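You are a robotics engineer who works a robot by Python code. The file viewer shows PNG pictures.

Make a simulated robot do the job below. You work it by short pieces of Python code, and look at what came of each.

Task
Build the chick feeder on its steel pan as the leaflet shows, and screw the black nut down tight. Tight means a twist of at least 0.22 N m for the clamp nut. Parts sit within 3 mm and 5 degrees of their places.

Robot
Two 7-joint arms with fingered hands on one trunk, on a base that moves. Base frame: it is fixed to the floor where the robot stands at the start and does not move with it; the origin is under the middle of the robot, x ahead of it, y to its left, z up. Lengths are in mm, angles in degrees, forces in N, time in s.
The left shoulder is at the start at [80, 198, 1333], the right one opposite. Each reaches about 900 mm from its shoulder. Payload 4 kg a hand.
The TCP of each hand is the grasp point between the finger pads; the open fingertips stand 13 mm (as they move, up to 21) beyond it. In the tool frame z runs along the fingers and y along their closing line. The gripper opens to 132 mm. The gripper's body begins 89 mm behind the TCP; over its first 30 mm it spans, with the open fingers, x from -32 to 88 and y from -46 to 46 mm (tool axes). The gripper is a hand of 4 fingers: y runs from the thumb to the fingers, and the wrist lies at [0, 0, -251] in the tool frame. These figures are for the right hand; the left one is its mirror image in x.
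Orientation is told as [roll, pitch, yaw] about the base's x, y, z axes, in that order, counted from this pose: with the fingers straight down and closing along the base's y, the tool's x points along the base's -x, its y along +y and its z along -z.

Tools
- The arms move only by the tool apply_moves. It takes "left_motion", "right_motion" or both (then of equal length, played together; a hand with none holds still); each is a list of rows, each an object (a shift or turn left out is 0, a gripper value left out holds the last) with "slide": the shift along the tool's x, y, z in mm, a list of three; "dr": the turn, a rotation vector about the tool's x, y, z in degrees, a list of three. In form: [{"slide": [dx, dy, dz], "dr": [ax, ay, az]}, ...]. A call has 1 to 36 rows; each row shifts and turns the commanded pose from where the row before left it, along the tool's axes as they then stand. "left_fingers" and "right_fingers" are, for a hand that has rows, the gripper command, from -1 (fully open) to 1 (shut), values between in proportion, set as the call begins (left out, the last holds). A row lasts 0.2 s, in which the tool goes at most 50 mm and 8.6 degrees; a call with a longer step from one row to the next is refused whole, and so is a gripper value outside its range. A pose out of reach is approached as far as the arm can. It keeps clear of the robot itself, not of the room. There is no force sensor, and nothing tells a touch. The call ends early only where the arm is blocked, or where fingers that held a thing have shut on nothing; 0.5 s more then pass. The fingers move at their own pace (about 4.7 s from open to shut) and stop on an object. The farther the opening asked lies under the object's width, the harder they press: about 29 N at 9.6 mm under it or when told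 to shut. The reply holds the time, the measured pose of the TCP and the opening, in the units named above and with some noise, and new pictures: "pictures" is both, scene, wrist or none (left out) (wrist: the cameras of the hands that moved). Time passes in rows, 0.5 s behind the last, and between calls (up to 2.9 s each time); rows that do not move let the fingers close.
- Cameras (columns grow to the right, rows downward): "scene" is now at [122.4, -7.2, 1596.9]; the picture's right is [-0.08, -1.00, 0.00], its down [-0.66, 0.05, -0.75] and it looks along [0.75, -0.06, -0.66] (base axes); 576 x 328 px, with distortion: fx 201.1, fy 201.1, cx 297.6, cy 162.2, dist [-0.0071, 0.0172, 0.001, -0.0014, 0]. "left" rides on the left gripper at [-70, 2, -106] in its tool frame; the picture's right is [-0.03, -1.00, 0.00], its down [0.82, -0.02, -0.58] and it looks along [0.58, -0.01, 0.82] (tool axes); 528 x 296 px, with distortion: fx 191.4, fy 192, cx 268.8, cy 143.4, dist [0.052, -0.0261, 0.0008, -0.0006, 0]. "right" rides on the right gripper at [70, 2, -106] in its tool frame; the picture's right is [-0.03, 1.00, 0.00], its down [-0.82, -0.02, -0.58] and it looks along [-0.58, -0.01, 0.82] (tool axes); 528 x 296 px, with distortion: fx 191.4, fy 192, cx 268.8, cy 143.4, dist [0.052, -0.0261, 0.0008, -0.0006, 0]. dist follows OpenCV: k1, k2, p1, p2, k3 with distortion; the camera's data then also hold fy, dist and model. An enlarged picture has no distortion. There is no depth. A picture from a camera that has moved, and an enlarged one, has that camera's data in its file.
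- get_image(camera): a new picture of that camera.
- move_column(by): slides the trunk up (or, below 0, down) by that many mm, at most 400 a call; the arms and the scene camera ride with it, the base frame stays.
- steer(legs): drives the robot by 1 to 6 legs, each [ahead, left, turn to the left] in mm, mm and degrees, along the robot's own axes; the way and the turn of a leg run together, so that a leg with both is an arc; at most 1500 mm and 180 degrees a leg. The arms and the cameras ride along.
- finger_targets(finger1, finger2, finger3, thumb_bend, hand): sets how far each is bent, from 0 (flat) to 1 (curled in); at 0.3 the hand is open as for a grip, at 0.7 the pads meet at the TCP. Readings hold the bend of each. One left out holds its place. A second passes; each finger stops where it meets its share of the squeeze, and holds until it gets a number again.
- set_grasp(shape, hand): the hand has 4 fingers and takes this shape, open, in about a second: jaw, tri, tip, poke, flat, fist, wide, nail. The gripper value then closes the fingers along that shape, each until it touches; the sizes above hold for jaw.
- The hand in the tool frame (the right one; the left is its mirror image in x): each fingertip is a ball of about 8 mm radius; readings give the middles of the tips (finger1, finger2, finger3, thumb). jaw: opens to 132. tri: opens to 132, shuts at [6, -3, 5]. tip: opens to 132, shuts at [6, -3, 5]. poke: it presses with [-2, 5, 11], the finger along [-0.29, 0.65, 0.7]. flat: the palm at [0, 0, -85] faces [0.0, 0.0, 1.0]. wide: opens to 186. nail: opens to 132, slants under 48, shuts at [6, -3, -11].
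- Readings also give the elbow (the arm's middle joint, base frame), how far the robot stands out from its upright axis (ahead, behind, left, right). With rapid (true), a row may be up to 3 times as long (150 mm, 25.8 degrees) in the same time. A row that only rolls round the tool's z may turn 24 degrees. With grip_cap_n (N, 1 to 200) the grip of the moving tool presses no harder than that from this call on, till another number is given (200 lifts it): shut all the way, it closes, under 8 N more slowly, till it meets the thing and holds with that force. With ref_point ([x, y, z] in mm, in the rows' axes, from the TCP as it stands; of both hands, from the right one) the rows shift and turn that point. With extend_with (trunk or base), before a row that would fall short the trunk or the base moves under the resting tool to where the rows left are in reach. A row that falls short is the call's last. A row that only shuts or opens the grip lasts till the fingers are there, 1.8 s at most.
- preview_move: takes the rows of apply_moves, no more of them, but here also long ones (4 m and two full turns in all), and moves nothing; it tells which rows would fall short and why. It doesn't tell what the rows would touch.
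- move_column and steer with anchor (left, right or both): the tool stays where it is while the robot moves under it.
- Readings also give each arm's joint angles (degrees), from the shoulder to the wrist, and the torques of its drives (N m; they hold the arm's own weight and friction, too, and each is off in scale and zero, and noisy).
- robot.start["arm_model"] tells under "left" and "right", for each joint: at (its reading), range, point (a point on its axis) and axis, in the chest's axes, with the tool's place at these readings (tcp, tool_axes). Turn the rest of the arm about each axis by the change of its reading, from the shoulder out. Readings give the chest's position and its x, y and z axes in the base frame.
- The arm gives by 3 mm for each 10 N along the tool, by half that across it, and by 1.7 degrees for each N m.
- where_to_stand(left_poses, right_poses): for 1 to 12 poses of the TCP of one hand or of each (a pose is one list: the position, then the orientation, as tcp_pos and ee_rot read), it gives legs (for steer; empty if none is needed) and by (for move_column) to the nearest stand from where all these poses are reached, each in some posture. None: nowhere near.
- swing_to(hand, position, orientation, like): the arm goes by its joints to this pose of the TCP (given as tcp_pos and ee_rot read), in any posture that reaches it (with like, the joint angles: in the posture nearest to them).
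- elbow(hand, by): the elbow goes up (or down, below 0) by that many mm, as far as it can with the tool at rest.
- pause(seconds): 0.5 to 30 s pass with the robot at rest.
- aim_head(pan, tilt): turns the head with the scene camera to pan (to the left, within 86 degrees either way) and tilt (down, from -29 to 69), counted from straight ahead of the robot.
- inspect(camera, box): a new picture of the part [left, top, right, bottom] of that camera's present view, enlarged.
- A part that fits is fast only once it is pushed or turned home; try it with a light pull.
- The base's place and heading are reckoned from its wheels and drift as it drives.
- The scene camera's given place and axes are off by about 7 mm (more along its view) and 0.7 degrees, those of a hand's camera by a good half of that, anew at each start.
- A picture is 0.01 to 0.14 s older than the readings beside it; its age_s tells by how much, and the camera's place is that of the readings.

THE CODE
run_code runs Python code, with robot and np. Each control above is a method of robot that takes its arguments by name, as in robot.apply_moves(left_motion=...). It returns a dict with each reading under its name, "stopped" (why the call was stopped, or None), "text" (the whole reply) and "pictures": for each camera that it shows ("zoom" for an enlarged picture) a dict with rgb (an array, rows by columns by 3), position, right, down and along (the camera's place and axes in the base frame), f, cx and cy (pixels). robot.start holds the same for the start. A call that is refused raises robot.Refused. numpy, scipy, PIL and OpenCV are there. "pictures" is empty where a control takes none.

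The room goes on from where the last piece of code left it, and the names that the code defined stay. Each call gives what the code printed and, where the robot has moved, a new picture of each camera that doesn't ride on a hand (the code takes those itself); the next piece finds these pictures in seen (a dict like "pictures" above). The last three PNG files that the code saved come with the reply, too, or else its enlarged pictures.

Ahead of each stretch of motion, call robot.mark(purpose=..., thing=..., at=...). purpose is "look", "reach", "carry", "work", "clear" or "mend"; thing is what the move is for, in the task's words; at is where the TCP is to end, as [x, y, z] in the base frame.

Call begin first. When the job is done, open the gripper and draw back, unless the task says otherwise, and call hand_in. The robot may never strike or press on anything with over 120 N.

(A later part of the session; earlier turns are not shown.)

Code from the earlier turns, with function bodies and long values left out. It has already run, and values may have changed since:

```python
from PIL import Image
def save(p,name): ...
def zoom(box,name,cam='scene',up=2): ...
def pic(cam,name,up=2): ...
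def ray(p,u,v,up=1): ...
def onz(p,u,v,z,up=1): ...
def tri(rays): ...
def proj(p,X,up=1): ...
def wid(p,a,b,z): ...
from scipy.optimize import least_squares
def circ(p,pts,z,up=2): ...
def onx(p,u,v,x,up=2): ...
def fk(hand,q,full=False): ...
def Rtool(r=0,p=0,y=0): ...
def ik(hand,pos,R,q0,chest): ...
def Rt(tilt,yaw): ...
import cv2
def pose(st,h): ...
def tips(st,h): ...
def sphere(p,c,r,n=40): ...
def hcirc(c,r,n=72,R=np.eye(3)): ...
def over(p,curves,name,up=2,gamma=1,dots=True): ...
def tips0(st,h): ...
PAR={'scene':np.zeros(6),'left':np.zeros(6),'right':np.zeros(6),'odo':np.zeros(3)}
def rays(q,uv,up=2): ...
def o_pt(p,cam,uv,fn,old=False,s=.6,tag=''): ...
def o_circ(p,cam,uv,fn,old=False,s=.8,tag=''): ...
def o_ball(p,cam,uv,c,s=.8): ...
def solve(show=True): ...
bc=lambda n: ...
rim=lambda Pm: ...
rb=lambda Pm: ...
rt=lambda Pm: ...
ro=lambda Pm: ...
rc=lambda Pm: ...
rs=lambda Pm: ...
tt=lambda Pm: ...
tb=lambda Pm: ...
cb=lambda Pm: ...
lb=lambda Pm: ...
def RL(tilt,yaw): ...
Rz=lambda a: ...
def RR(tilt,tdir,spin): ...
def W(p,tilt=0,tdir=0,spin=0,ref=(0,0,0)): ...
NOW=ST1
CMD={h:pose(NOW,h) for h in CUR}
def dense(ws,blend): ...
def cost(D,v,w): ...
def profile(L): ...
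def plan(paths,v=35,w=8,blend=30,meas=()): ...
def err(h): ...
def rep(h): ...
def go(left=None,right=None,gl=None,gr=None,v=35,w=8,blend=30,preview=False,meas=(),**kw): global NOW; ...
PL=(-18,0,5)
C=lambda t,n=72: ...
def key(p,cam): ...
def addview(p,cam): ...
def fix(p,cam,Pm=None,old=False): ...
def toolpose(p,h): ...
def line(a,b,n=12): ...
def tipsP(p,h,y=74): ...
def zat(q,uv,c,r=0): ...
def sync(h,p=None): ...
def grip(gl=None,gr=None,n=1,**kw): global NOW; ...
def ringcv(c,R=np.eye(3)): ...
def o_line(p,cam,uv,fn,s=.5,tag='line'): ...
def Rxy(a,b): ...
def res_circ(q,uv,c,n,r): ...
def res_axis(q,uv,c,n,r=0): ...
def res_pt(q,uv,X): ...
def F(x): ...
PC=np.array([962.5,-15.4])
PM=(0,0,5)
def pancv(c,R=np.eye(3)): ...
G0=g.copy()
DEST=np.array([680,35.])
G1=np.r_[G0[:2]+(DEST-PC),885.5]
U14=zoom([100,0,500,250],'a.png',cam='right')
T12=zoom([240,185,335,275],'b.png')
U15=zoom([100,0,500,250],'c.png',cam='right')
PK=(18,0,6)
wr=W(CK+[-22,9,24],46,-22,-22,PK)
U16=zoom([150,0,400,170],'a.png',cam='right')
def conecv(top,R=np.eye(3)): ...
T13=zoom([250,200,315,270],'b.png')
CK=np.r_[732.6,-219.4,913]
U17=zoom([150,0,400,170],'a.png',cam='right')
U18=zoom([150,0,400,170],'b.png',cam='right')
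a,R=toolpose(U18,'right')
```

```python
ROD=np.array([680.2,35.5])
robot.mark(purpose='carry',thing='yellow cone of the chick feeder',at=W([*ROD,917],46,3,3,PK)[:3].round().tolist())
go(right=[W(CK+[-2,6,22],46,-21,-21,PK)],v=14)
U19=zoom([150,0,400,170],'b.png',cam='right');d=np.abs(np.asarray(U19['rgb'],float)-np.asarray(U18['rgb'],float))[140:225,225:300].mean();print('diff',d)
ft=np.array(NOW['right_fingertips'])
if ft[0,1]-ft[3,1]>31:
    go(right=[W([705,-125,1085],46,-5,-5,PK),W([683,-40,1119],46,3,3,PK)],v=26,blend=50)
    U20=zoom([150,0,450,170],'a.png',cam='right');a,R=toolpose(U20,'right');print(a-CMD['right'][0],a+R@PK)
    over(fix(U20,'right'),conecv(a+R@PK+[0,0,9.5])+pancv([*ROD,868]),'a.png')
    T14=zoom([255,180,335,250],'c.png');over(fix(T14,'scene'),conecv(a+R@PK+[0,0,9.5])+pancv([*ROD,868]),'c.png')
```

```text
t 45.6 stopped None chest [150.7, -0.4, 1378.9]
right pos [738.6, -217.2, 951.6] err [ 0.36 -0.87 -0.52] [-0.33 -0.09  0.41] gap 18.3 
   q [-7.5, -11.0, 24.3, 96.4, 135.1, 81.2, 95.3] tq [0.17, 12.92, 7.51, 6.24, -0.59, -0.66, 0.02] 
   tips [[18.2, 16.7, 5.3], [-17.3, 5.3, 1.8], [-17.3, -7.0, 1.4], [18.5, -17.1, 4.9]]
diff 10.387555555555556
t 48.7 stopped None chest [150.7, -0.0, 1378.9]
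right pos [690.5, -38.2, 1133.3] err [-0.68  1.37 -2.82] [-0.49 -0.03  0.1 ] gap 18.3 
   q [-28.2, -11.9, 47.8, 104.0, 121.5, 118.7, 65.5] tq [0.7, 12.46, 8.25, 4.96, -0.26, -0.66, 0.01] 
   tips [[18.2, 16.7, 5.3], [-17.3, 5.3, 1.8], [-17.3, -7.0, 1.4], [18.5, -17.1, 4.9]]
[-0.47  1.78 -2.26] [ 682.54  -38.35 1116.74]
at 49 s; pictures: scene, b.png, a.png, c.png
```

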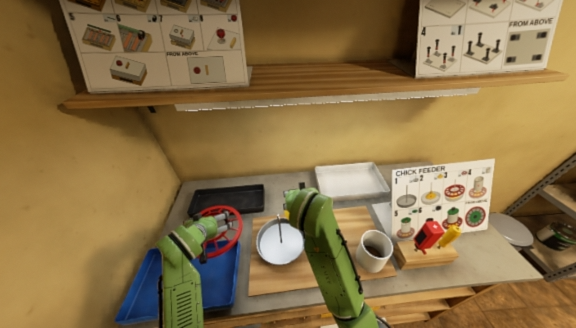

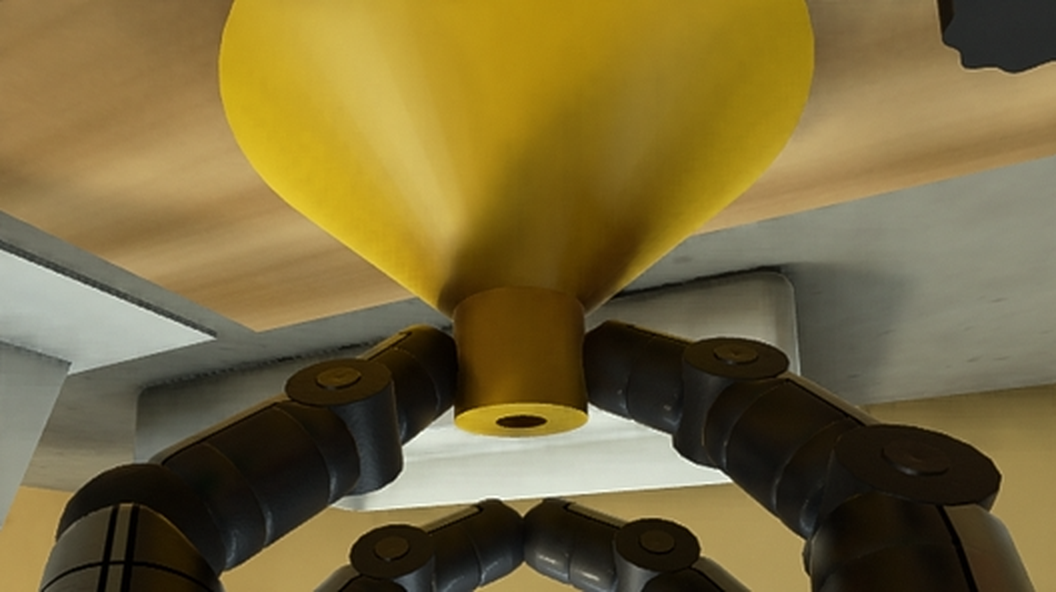

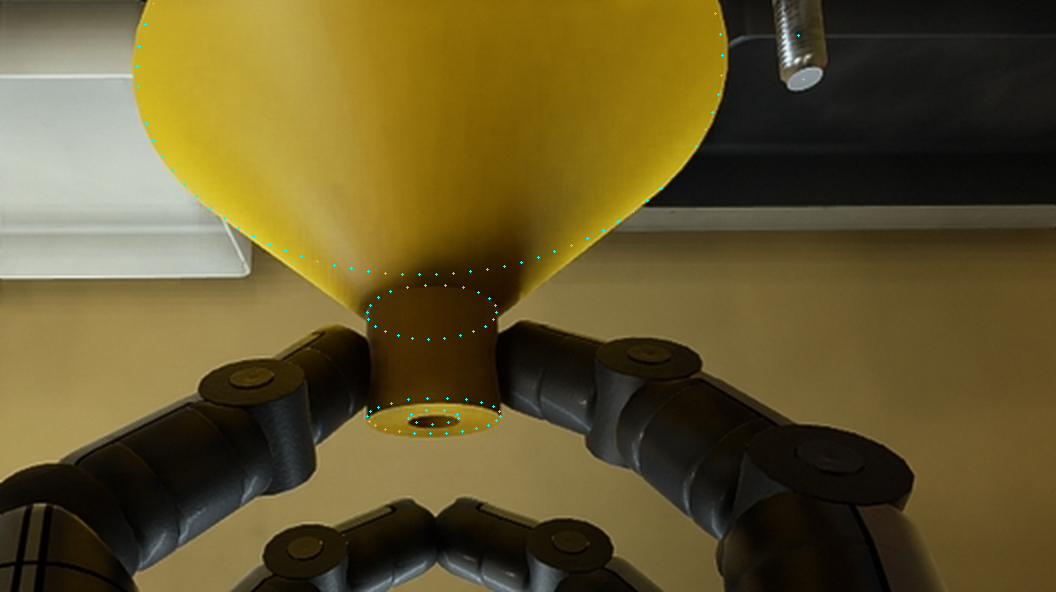

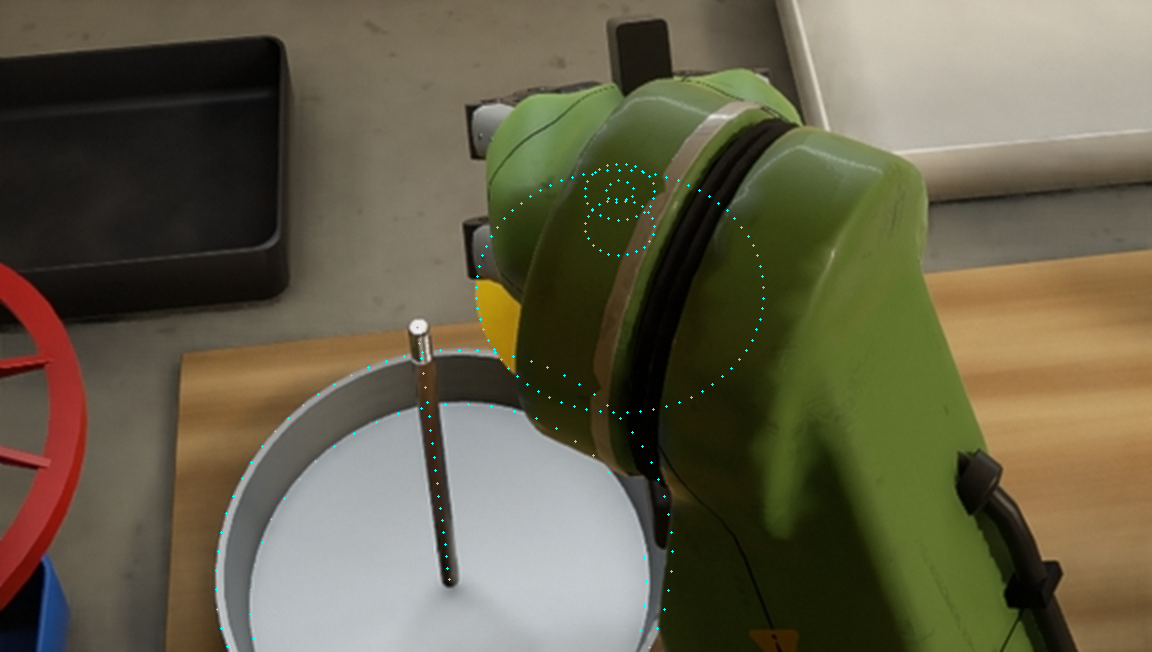

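```python
ez=np.array([0,0,1.])
q=fix(U18,'right')
def F(x):
    return np.r_[res_pt(q,(521,421.5),x),res_circ(q,[(219,65),(240,150),(233,2),(815,55),(795,135),(806,2)],x-54*ez,ez,52),res_circ(q,[(454,421),(588,419)],x,ez,12)]
s=least_squares(F,PAR['cone']);print(s.x,s.fun)
a,R=toolpose(U18,'right');HT=R.T@(s.x-a);HN=R.T@ez;print('in hand top',HT,HN)
print('rod',onz(fix(U20,'right'),805,79,1058.8,2),tri([ray(fix(U20,'right'),805,79,2),ray(fix(T14,'scene'),418.5,327,2)]),onz(fix(T13,'scene'),533.5,141,1058.8,2))
ROD=np.array([680.1,35.6])
def held(h='right',HTv=None,HNv=None):
    p=robot.get_image(camera=h)['pictures'][h];a,R=toolpose(p,h);return a+R@(HT if HTv is None else HTv),R@(HN if HNv is None else HNv)
sync('right',U20)
HB=HT-54*HN
go(right=[W([*ROD,1067],46,3,3,HB)],v=18)
print(held(HTv=HB),held())
T15=zoom([255,180,335,250],'c.png');t_,n_=held();over(fix(T15,'scene'),conecv(t_)+pancv([*ROD,868]),'c.png')
```

```text
[ 730.98 -218.13  924.52] [ 0.09  0.26 -0.02 -0.09  0.17  0.01 -0.02  0.31 -0.03  0.01 -0.13]
in hand top [11.23  0.02 -2.74] [-0.72 -0.01 -0.69]
rod [ 680.03   35.73 1058.8 ] (array([ 679.89,   35.39, 1059.19]), [np.float64(0.24092752596134118), np.float64(0.24092752596137224)]) [ 680.27   35.51 1058.8 ]
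sync right [-0.47  1.78 -2.26] [-0.41 -0.03  0.06]
t 50.4 stopped None chest [150.7, 0.3, 1378.9]
right pos [688.9, 34.6, 1127.1] err [-1.15 -1.23 -0.07] [-0.07 -0.    0.03] gap 18.3 
   q [-38.4, -5.1, 44.9, 96.9, 115.4, 118.0, 73.8] tq [0.9, 16.26, 8.41, 5.12, -0.39, -0.75, 0.09] 
   tips [[18.2, 16.7, 5.3], [-17.3, 5.3, 1.8], [-17.3, -7.0, 1.4], [18.5, -17.1, 4.9]]
(array([ 679.59,   35.  , 1066.81]), array([ 0., -0.,  1.])) (array([ 679.74,   34.74, 1120.81]), array([ 0., -0.,  1.]))
at 50 s; pictures: scene, c.png
```

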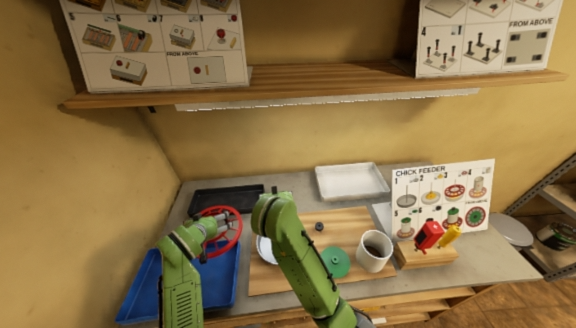

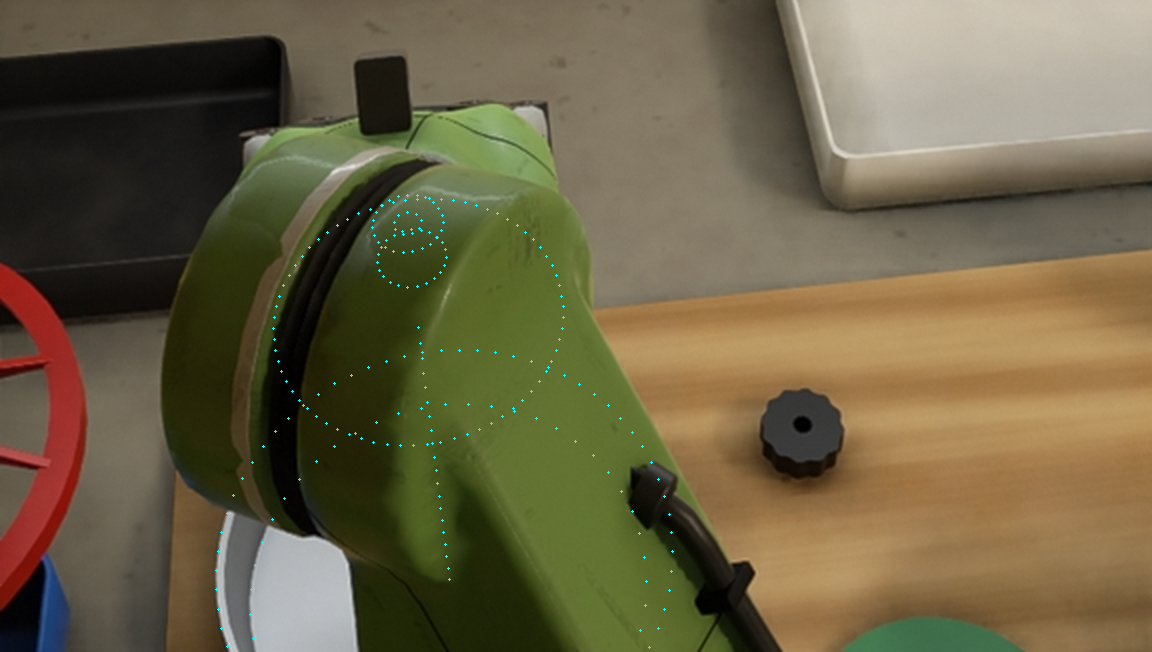

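```python
def mask(p,kind):
    h=cv2.cvtColor(np.asarray(p['rgb']).astype(np.uint8),cv2.COLOR_RGB2HSV).astype(int)
    if kind=='y': return (h[...,0]>12)&(h[...,0]<35)&(h[...,1]>190)&(h[...,2]>50)
def crop(p,b,up=3):
    im=Image.fromarray(np.asarray(p['rgb']).astype(np.uint8)).crop(b);return im.resize((im.width*up,im.height*up),Image.LANCZOS)
OFF=np.array([0.3,0.6])
go(right=[W([*(ROD+OFF),1053],46,3,3,HB)],v=5)
U21=zoom([150,0,400,170],'a.png',cam='right');t_,n_=held();print(held(HTv=HB));over(fix(U21,'right'),conecv(t_),'a.png')
```

```text
t 51.9 stopped None chest [150.8, 0.3, 1378.9]
right pos [690.6, 35.0, 1113.7] err [ 0.25 -1.43  0.53] [-0.07 -0.    0.03] gap 18.1 
   q [-38.5, -5.6, 42.9, 97.5, 116.9, 115.3, 76.1] tq [0.63, 15.47, 8.63, 5.21, -0.36, -0.64, -0.02] 
   tips [[18.2, 16.7, 5.3], [-17.3, 5.3, 1.8], [-17.3, -7.0, 1.4], [17.9, -16.9, 5.1]]
(array([ 678.89,   33.75, 1053.91]), array([ 0., -0.,  1.]))
at 52 s; pictures: scene, a.png
```

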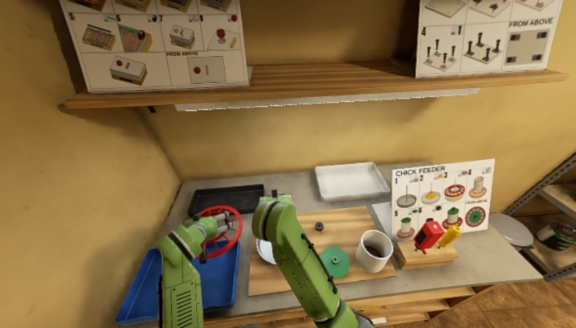

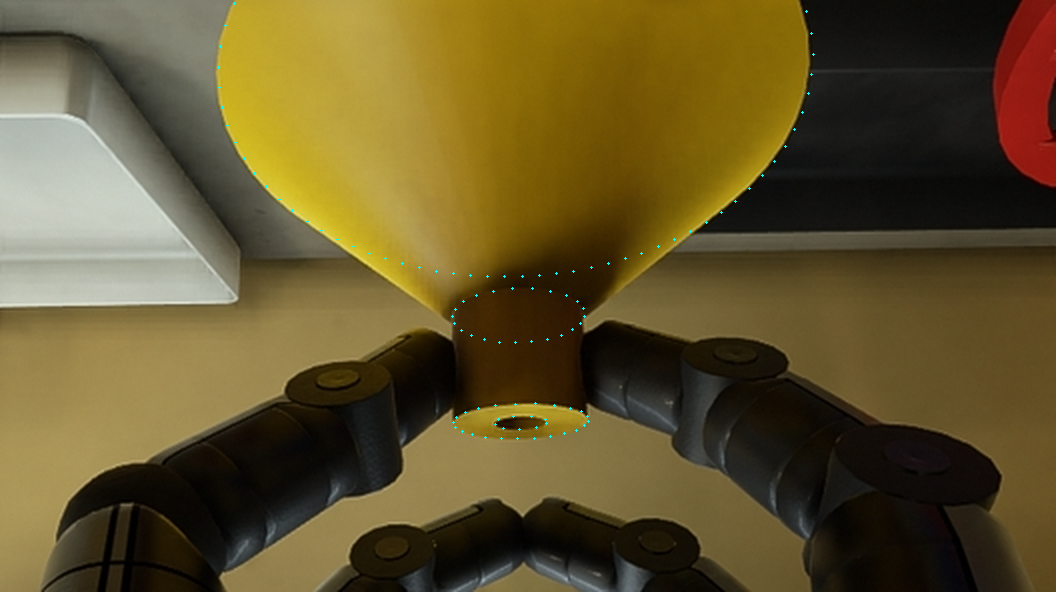

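```python
go(right=[W([*(ROD+OFF),1043],46,3,3,HB)],v=5)
U22=zoom([150,0,400,170],'a.png',cam='right');t_,n_=held();print(held(HTv=HB));over(fix(U22,'right'),conecv(t_),'a.png')
```

```text
t 53.2 stopped None chest [150.8, 0.3, 1378.9]
right pos [690.9, 35.7, 1103.3] err [ 0.55 -0.73  0.13] [-0.07 -0.    0.03] gap 18.1 
   q [-38.4, -5.7, 41.5, 97.6, 118.0, 113.4, 77.7] tq [0.31, 14.68, 8.36, 5.67, -0.51, -0.66, 0.01] 
   tips [[18.2, 16.7, 5.3], [-17.3, 5.3, 1.8], [-17.3, -7.0, 1.4], [17.9, -16.9, 5.1]]
(array([ 682.04,   34.98, 1044.42]), array([ 0.  , -0.01,  1.  ]))
at 53 s; pictures: scene, a.png
```

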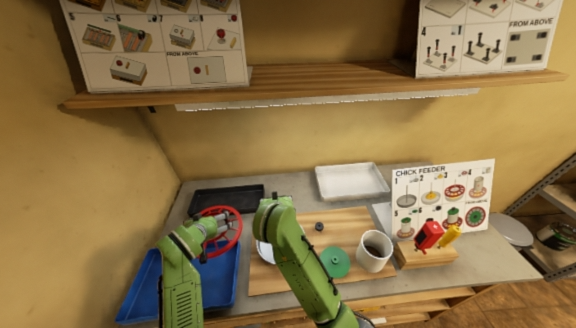

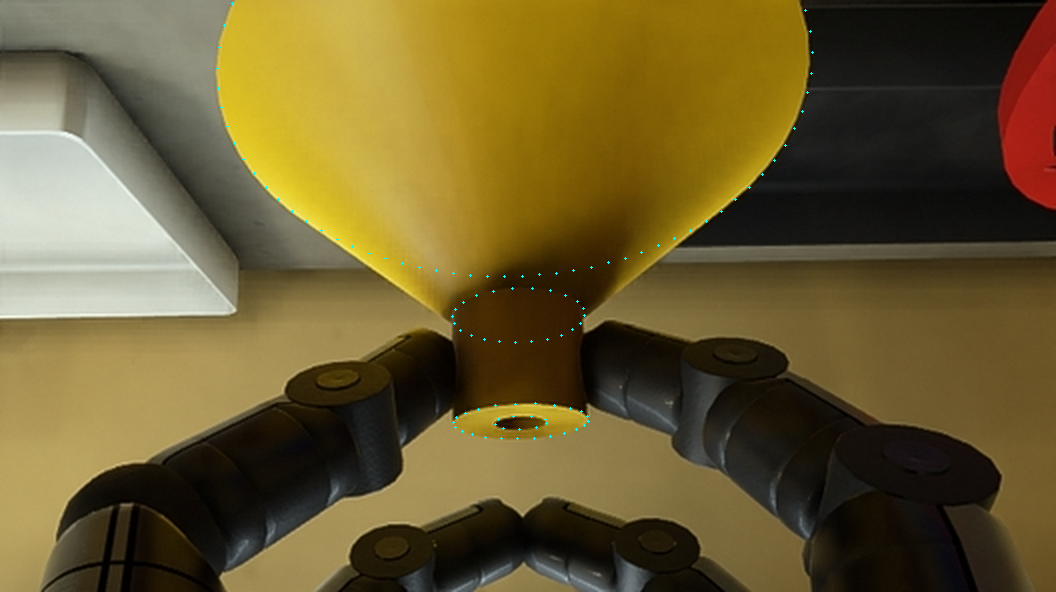

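```python
OFF=np.array([-0.2,0.9])
go(right=[W([*(ROD+OFF),1022],46,3,3,HB)],v=6)
U22=zoom([150,0,400,170],'a.png',cam='right');t_,n_=held();print(held(HTv=HB));over(fix(U22,'right'),conecv(t_),'a.png')
```

```text
t 54.9 stopped None chest [150.7, 0.3, 1378.9]
right pos [690.5, 34.7, 1082.8] err [ 0.65 -2.03  0.63] [-0.07 -0.    0.03] gap 18.1 
   q [-38.5, -6.7, 38.7, 98.3, 120.0, 109.4, 81.1] tq [0.34, 14.27, 8.47, 5.71, -0.55, -0.65, -0.01] 
   tips [[19.2, 16.9, 3.5], [-17.3, 5.3, 1.8], [-17.3, -7.0, 1.4], [17.9, -16.9, 5.1]]
(array([ 678.78,   34.63, 1022.17]), array([ 0.  , -0.01,  1.  ]))
at 55 s; pictures: scene, a.png
```

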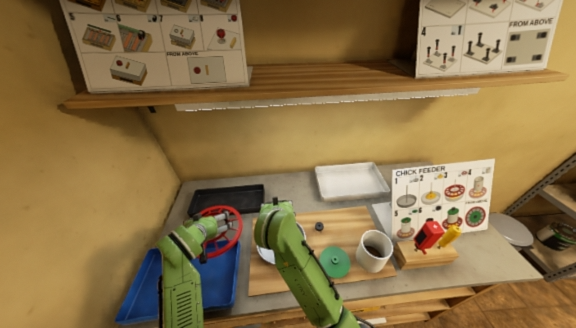

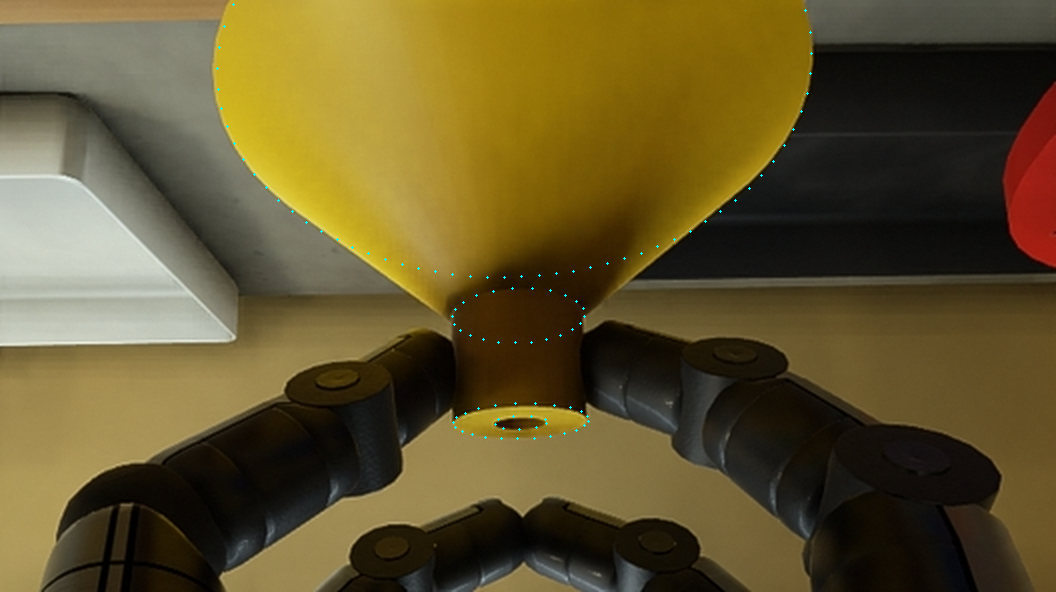

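```python
OFF=np.array([-0.7,0.9])
go(right=[W([*(ROD+OFF),990],46,3,3,HB)],v=8)
U23=zoom([150,30,400,200],'a.png',cam='right');t_,n_=held();print(held(HTv=HB));over(fix(U23,'right'),conecv(t_)+[line([*ROD,1040],[*ROD,1059],3)],'a.png')
```

```text
t 56.6 stopped None chest [150.7, 0.2, 1378.9]
right pos [689.1, 35.6, 1051.8] err [-0.25 -1.13  1.63] [-0.07 -0.    0.03] gap 17.9 
   q [-38.5, -7.6, 34.6, 98.4, 122.9, 103.3, 86.1] tq [0.17, 13.73, 8.37, 6.07, -0.61, -0.77, 0.04] 
   tips [[18.2, 16.2, 4.5], [-17.3, 5.3, 1.8], [-17.3, -7.0, 1.4], [18.5, -17.4, 5.2]]
(array([678.38,  35.15, 990.23]), array([ 0.  , -0.01,  1.  ]))
at 57 s; pictures: scene, a.png
```

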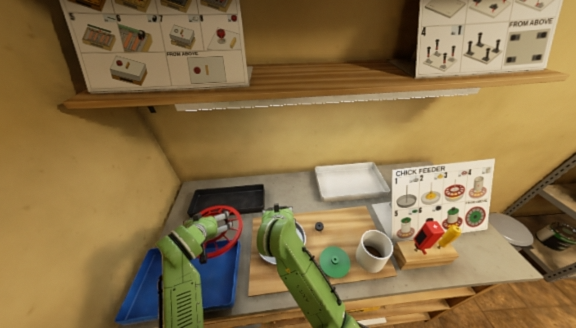

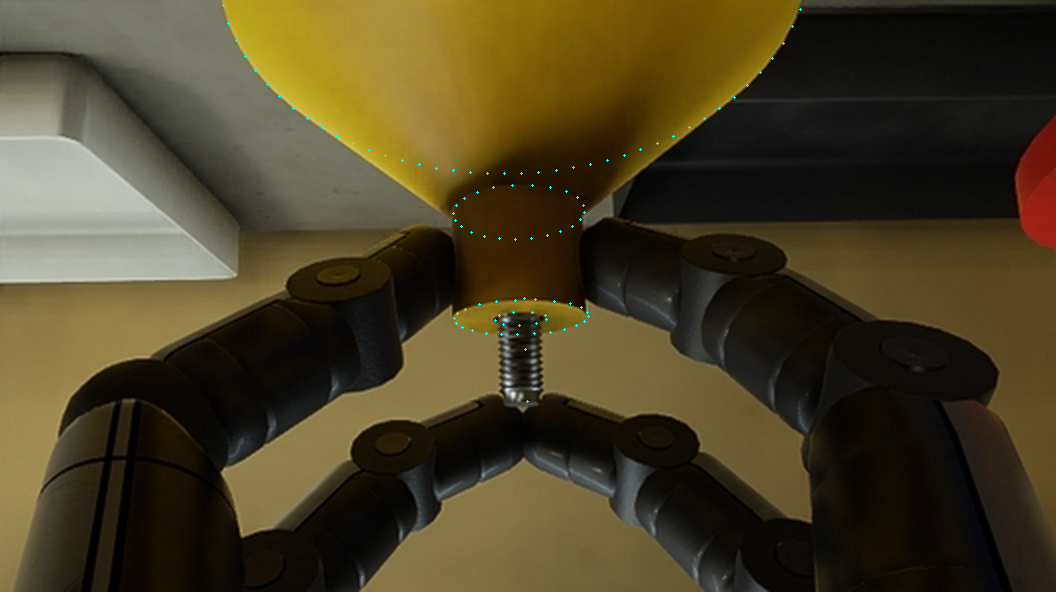

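```python
OFF=np.array([-0.6,0.5])
go(right=[W([*(ROD+OFF),871],46,3,3,HB)],v=14)
U24=zoom([120,0,430,270],'a.png',cam='right');t_,n_=held();print(held(HTv=HB));over(fix(U24,'right'),conecv([*ROD,925.5])+pancv([*ROD,868]),'a.png')
T16=zoom([250,200,315,270],'b.png');over(fix(T16,'scene'),pancv([*ROD,868]),'b.png')
```

```text
t 59.3 stopped None chest [149.3, 0.9, 1378.3]
right pos [689.3, 35.9, 932.4] err [-0.15 -0.43  1.23] [ 0.01 -0.1   0.1 ] gap 17.8 
   q [-38.6, -7.3, 21.5, 92.0, 130.1, 80.6, 104.0] tq [0.7, 10.72, 6.39, 5.15, 0.06, -0.36, 0.02] 
   tips [[18.2, 16.2, 4.5], [-17.3, 5.3, 1.8], [-17.3, -7.0, 1.4], [18.5, -17.4, 5.2]]
(array([679.66,  36.87, 873.07]), array([ 0.  , -0.01,  1.  ]))
at 59 s; pictures: scene, a.png, b.png
```

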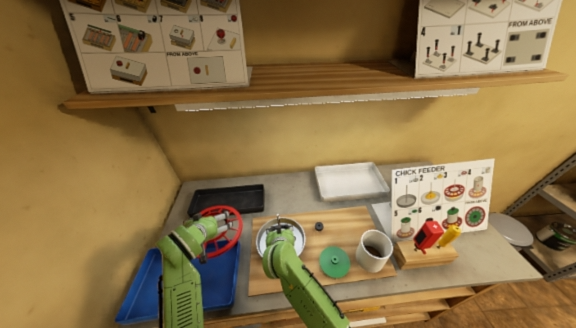

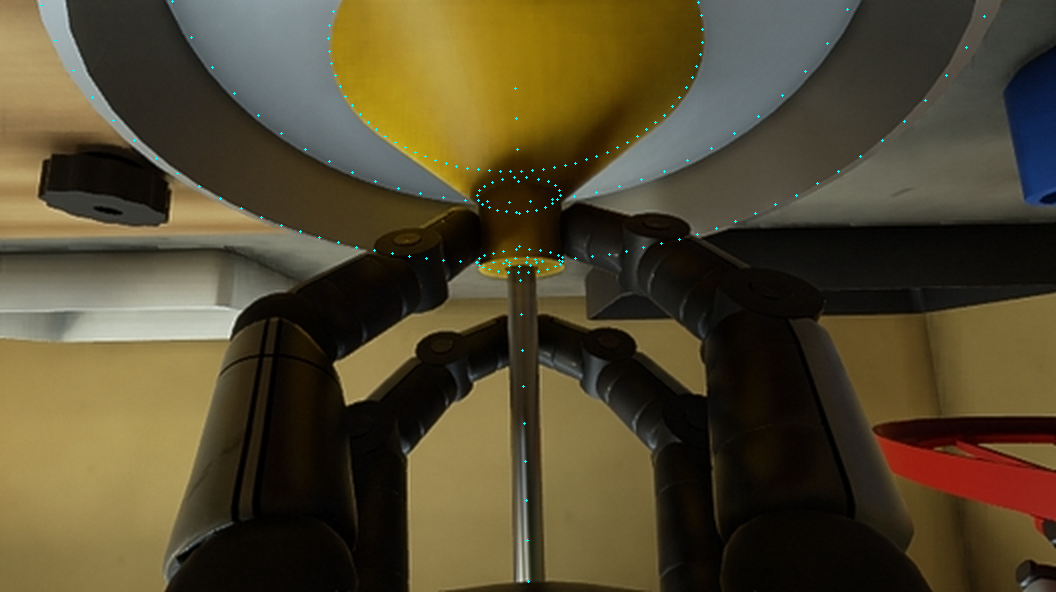

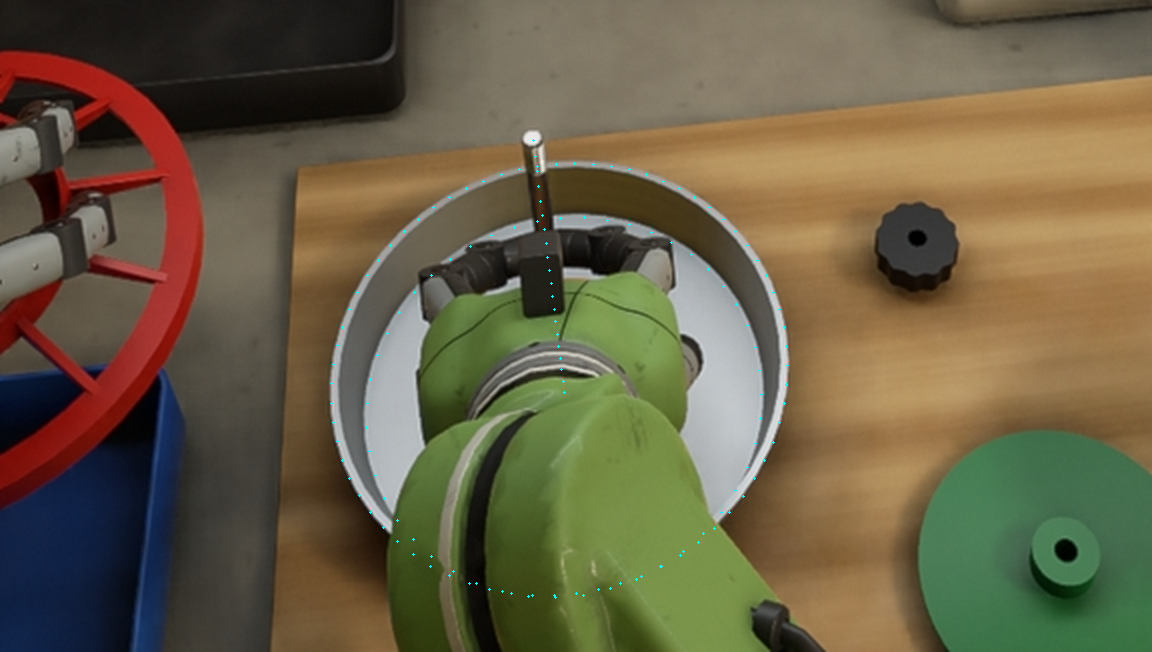

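```python
robot.mark(purpose='clear',thing='yellow cone of the chick feeder',at=[620,32,965])
grip(gr=42)
ROD=np.array([681.2,36.2]);TB=PAR['tube'][:2].copy()
wr=[W([622,32,962],46,3,3),W([592,-190,1045],14,3,0),W([*TB,1012],0,3,0)]
wl=[W([686,185,1105],46,0,180,PL),W([*ROD,1102],46,-13,167,PL)]
_=go(left=wl,right=wr,preview=True,v=28,blend=[20,40])
ft=np.array(NOW['right_fingertips'])
assert ft[1,1]-ft[2,1]>45
robot.mark(purpose='carry',thing='red ring of the chick feeder',at=W([*ROD,919],46,-13,167,PL)[:3].round().tolist())
go(left=wl,right=wr,v=28,blend=[20,40],gr=132)
V13=zoom([110,0,430,170],'a.png',cam='left');a,R=toolpose(V13,'left');print(a-CMD['left'][0],a+R@PL)
over(fix(V13,'left'),ringcv(a+R@PL)+pancv([*ROD,868]),'a.png',gamma=.7)
T17=zoom([235,170,325,270],'b.png');over(fix(T17,'scene'),ringcv(a+R@PL)+pancv([*ROD,868]),'b.png')
U25=zoom([110,0,430,220],'c.png',cam='right');over(fix(U25,'right'),[C(tt(PAR)),C(tb(PAR))],'c.png')
```

```text
t 60.8 stopped None
right pos [690.0, 35.6, 931.4] err [ 0.55 -0.73  0.23] [ 0.01 -0.1  -0.  ] gap 42.4 
   q [-38.6, -7.4, 21.4, 92.1, 130.2, 80.5, 104.1] tq [0.15, 12.91, 7.47, 6.34, -0.65, -0.6, 0.03] 
   tips [[18.2, 29.4, 5.2], [-17.8, 28.0, 5.3], [-18.5, -28.4, 5.2], [18.9, -29.1, 4.6]]
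   bend [0.57, 0.58, 0.58, 0.57]
rows [17, 17] every row is in reach
left fingertips at the last pose, as now bent (base frame): [[665.0, -25.0, 1103.0], [693.0, -19.0, 1128.0], [715.0, 78.0, 1128.0], [692.0, 94.0, 1103.0]]
right fingertips at the last pose, as now bent (base frame): [[574.0, -267.0, 1007.0], [610.0, -268.0, 1007.0], [611.0, -324.0, 1007.0], [574.0, -325.0, 1007.0]]
t 65.3 stopped None chest [150.6, -1.7, 1383.4]
left pos [688.6, 33.4, 1118.9] err [-1.28 -0.8   0.48] [-0.29 -0.04  0.11] gap 91.9 
   q [-23.4, -8.9, 35.6, 113.1, 134.6, 115.0, 58.7] tq [-0.49, 8.93, 10.1, 6.37, -0.23, -0.64, 0.1] 
   tips [[-17.8, 61.9, 4.2], [18.1, 50.5, 5.5], [18.0, -51.2, 5.7], [-18.0, -59.7, 4.3]]
right pos [593.7, -294.4, 1011.5] err [ 1.97  0.42 -0.5 ] [0.2 0.1 0.4] gap 131.9 
   q [15.0, -24.4, 77.8, 63.4, 110.1, 159.4, 4.7] tq [-0.06, 12.15, 9.17, 5.66, -0.01, 0.03, 0.06] 
   tips [[18.2, 73.7, 5.7], [-18.6, 74.0, 4.8], [-18.4, -74.0, 5.6], [18.2, -74.2, 5.9]]
[-1.72  0.97  0.04] [ 679.52   37.04 1102.01]
at 65 s; pictures: scene, a.png, b.png, c.png
```

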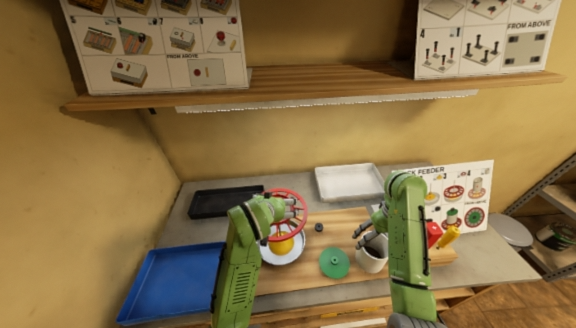

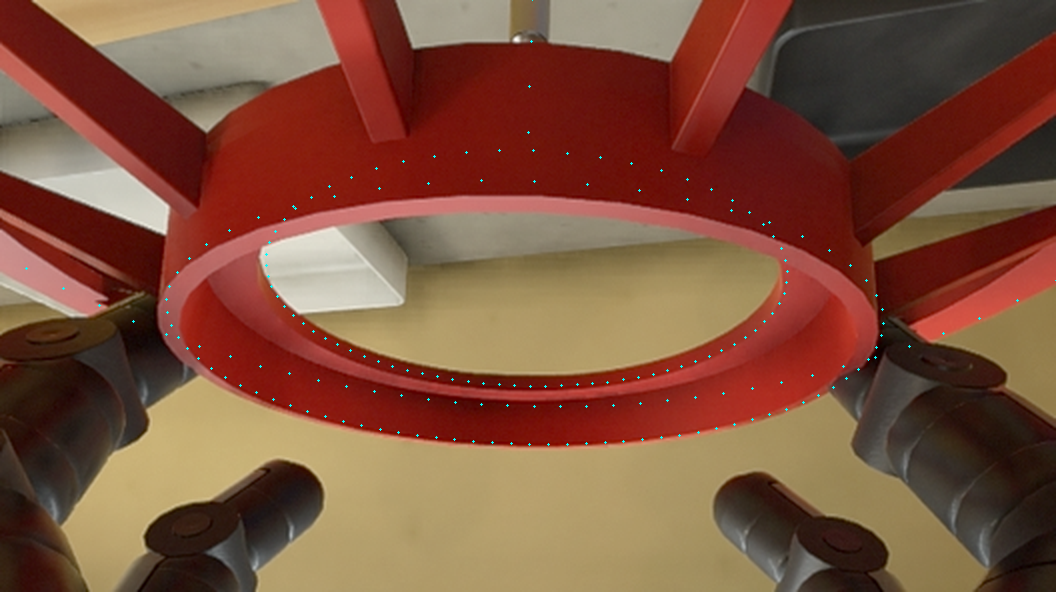

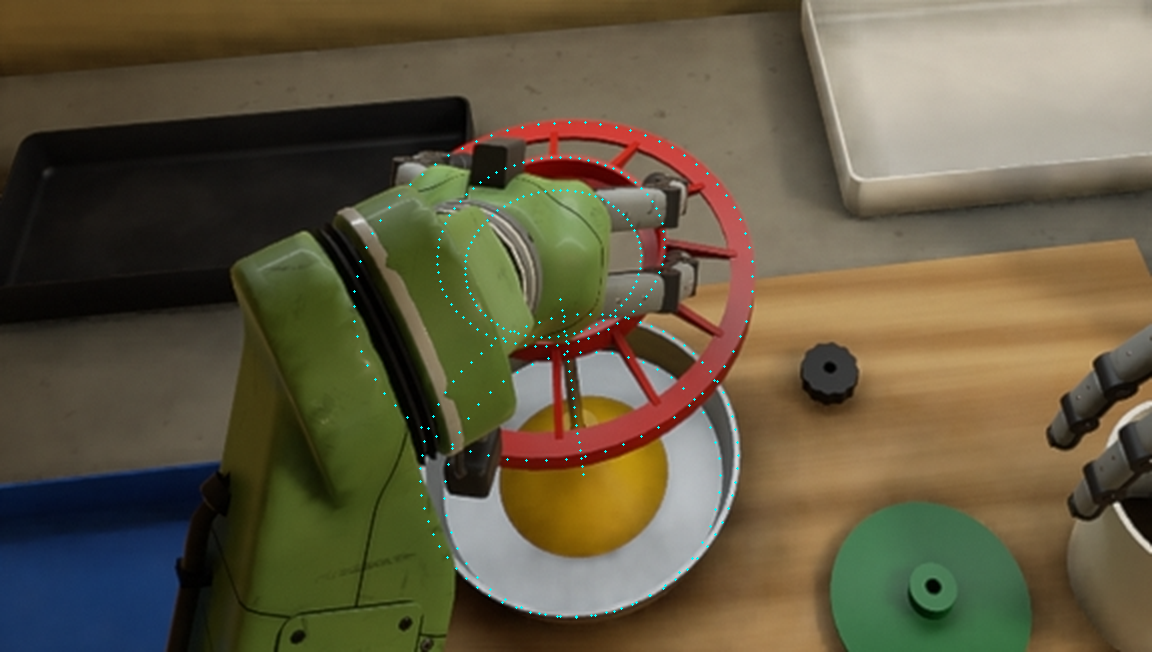

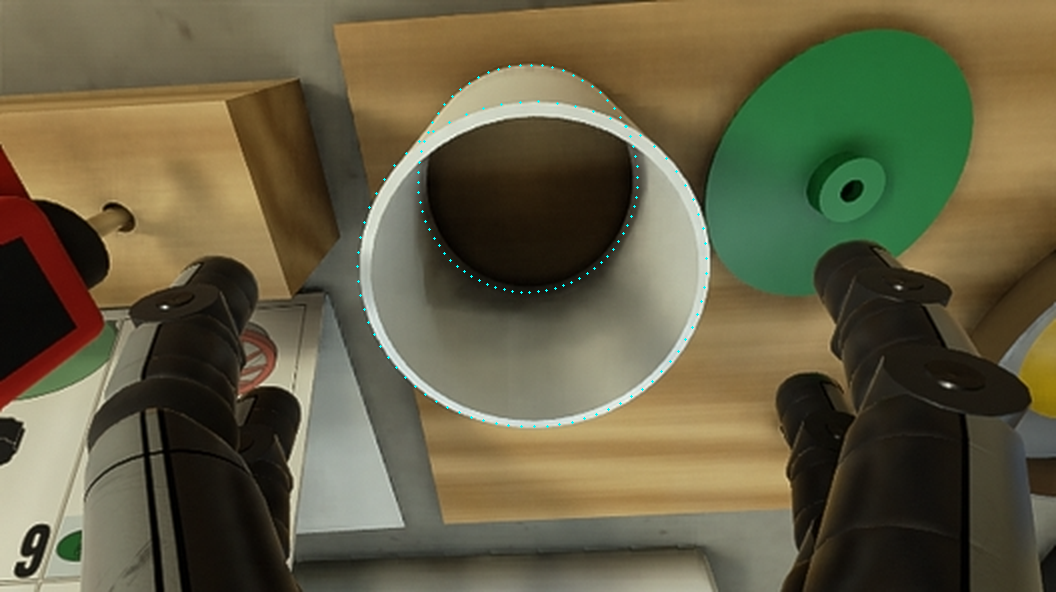

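```python
def ringres(x,obs):
    c=x[:3];n=Rxy(*x[3:5])[:,2];dz={'ro':(11.4,100.3),'rc':(34.3,56.2),'rs':(22.3,44),'rb':(0,100.3)}
    return np.concatenate([res_circ(q,uv,c+dz[k][0]*n,n,dz[k][1]) for q,k,uv in obs])
ql=fix(V13,'left');qs=fix(T17,'scene')
obs=[(ql,'rc',[(158,305),(200,262),(350,209),(520,195),(700,215),(835,272),(879,325),(540,447),(300,406),(760,420)]),(ql,'rs',[(257,265),(786,283),(530,389)]),(qs,'ro',[(570,118),(680,152),(754,275),(725,383),(640,444),(540,456)])]
s=least_squares(ringres,[680,36,1074,0,0],args=(obs,));print(s.x,s.fun)
a,R=toolpose(V13,'left');RB=R.T@(s.x[:3]-a);RN=R.T@Rxy(*s.x[3:])[:,2];print(RB,RN, 'cmd-based',CMD['left'][0]+CMD['left'][1]@RB)
go(left=[W([ROD[0]+1,ROD[1]-0.5,908],46,-13,167,RB)],v=22)
V14=zoom([110,0,430,170],'a.png',cam='left');a,R=toolpose(V14,'left');c=a+R@RB;print(a-CMD['left'][0],c,R@RN)
over(fix(V14,'left'),ringcv(c+[0,0,28.3])+pancv([*ROD,868])+conecv([*ROD,925.5]),'a.png',gamma=.7)
T18=zoom([250,200,315,270],'b.png');over(fix(T18,'scene'),ringcv(c+[0,0,28.3])[:1]+pancv([*ROD,868])[::2],'b.png')
U26=zoom([400,60,528,220],'c.png',cam='right');over(fix(U26,'right'),[hcirc(c,100.3)]+pancv([*ROD,868])[::2],'c.png')
```

```text
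[ 679.61   36.21 1074.63    1.26   -0.26] [-0.05 -1.77 -1.13 -0.38  0.3   0.52  1.01 -0.11 -0.77 -0.86  0.28  1.04
 -0.12  1.84 -0.16 -0.44  3.5   1.88 -1.88]
[-37.57   0.63  24.15] [ 0.72  0.03 -0.69] cmd-based [ 681.24   35.55 1074.62]
t 67.8 stopped None chest [150.4, -1.7, 1383.4]
left pos [690.6, 34.2, 950.4] err [-0.24 -0.15 -1.41] [-0.36 -0.02  0.04] gap 91.9 
   q [-23.2, -12.3, 15.5, 107.0, 150.7, 76.3, 79.2] tq [0.05, 6.98, 8.92, 8.24, -0.11, -0.75, 0.09] 
   tips [[-17.8, 61.9, 4.2], [18.1, 50.5, 5.5], [18.0, -51.2, 5.7], [-18.0, -59.7, 4.3]]
[-0.33 -0.48 -0.09] [681.95  34.91 907.89] [-0.   -0.02  1.  ]
at 68 s; pictures: scene, a.png, b.png, c.png
```

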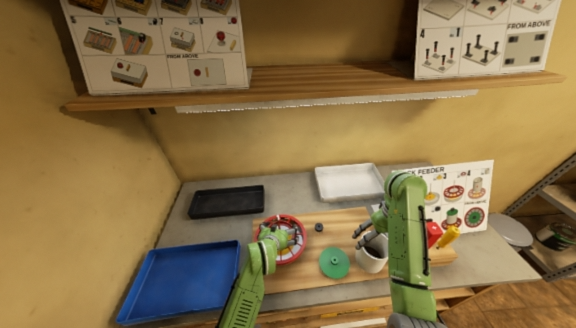

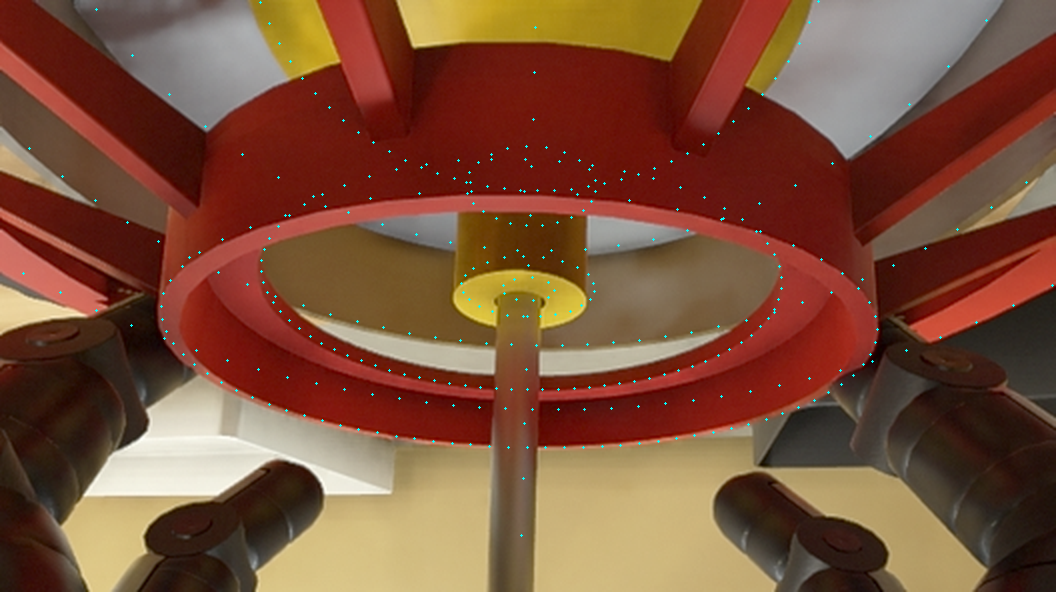

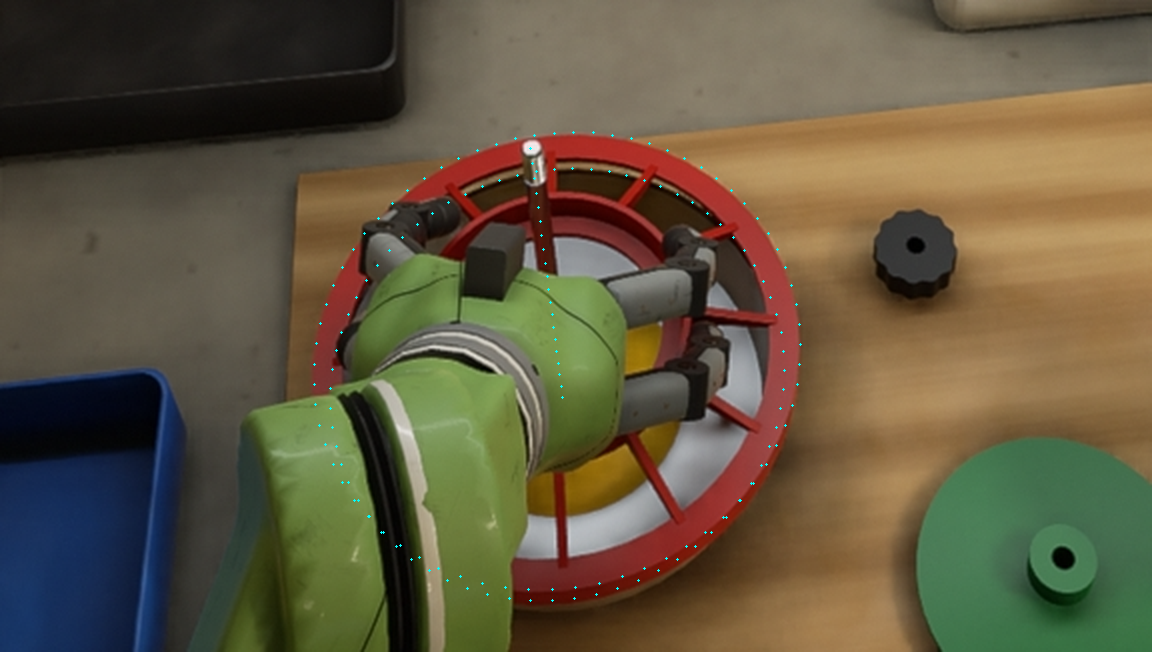

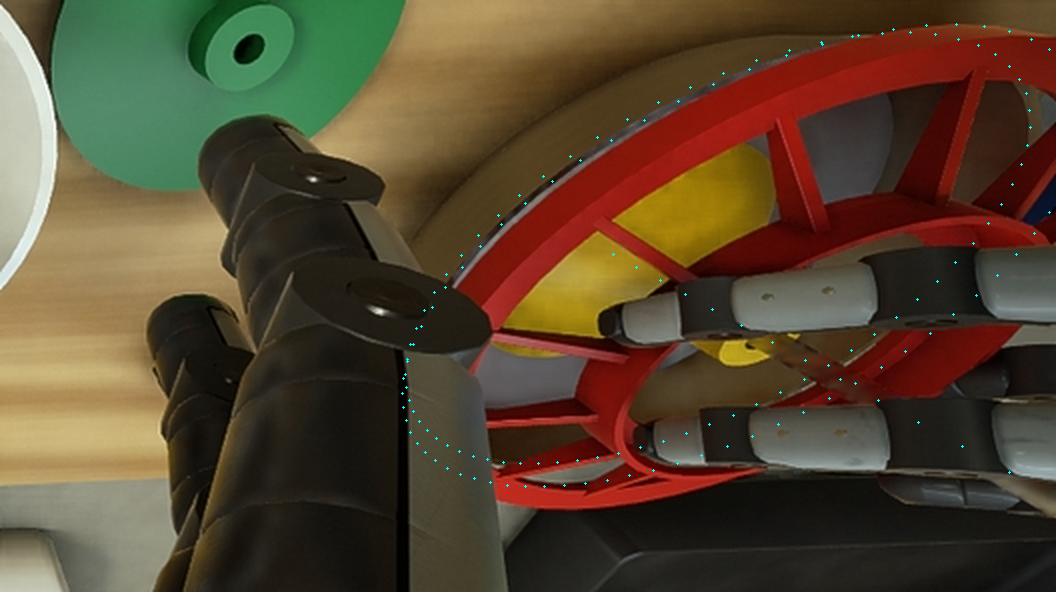

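```python
go(left=[W([ROD[0]+1,ROD[1]-0.2,891],46,-13,167,RB)],v=5)
V15=zoom([110,0,430,170],'a.png',cam='left');a,R=toolpose(V15,'left');c=a+R@RB;print(a-CMD['left'][0],c,R@RN)
over(fix(V15,'left'),ringcv(c+[0,0,28.3])[1:],'a.png',gamma=.7)
T18=zoom([250,200,315,270],'b.png');over(fix(T18,'scene'),ringcv(np.r_[ROD,891+28.3])[:1]+pancv([*ROD,868])[2:],'b.png')
U26=zoom([400,60,528,220],'c.png',cam='right');over(fix(U26,'right'),[hcirc([*ROD,891],100.3)],'c.png')
```

```text
t 69.4 stopped None chest [150.4, -1.7, 1383.4]
left pos [689.4, 33.8, 936.4] err [-1.44 -0.85  1.59] [-0.29 -0.04  0.01] gap 91.9 
   q [-23.4, -12.1, 14.2, 105.6, 151.5, 73.1, 80.9] tq [-0.15, 7.56, 8.96, 8.03, -0.2, -0.68, 0.06] 
   tips [[-17.8, 61.9, 4.2], [18.1, 50.5, 5.5], [18.0, -51.2, 5.7], [-18.0, -59.7, 4.3]]
[-1.73  0.29  1.74] [680.53  35.99 892.72] [-0.   -0.02  1.  ]
at 69 s; pictures: scene, a.png, b.png, c.png
```

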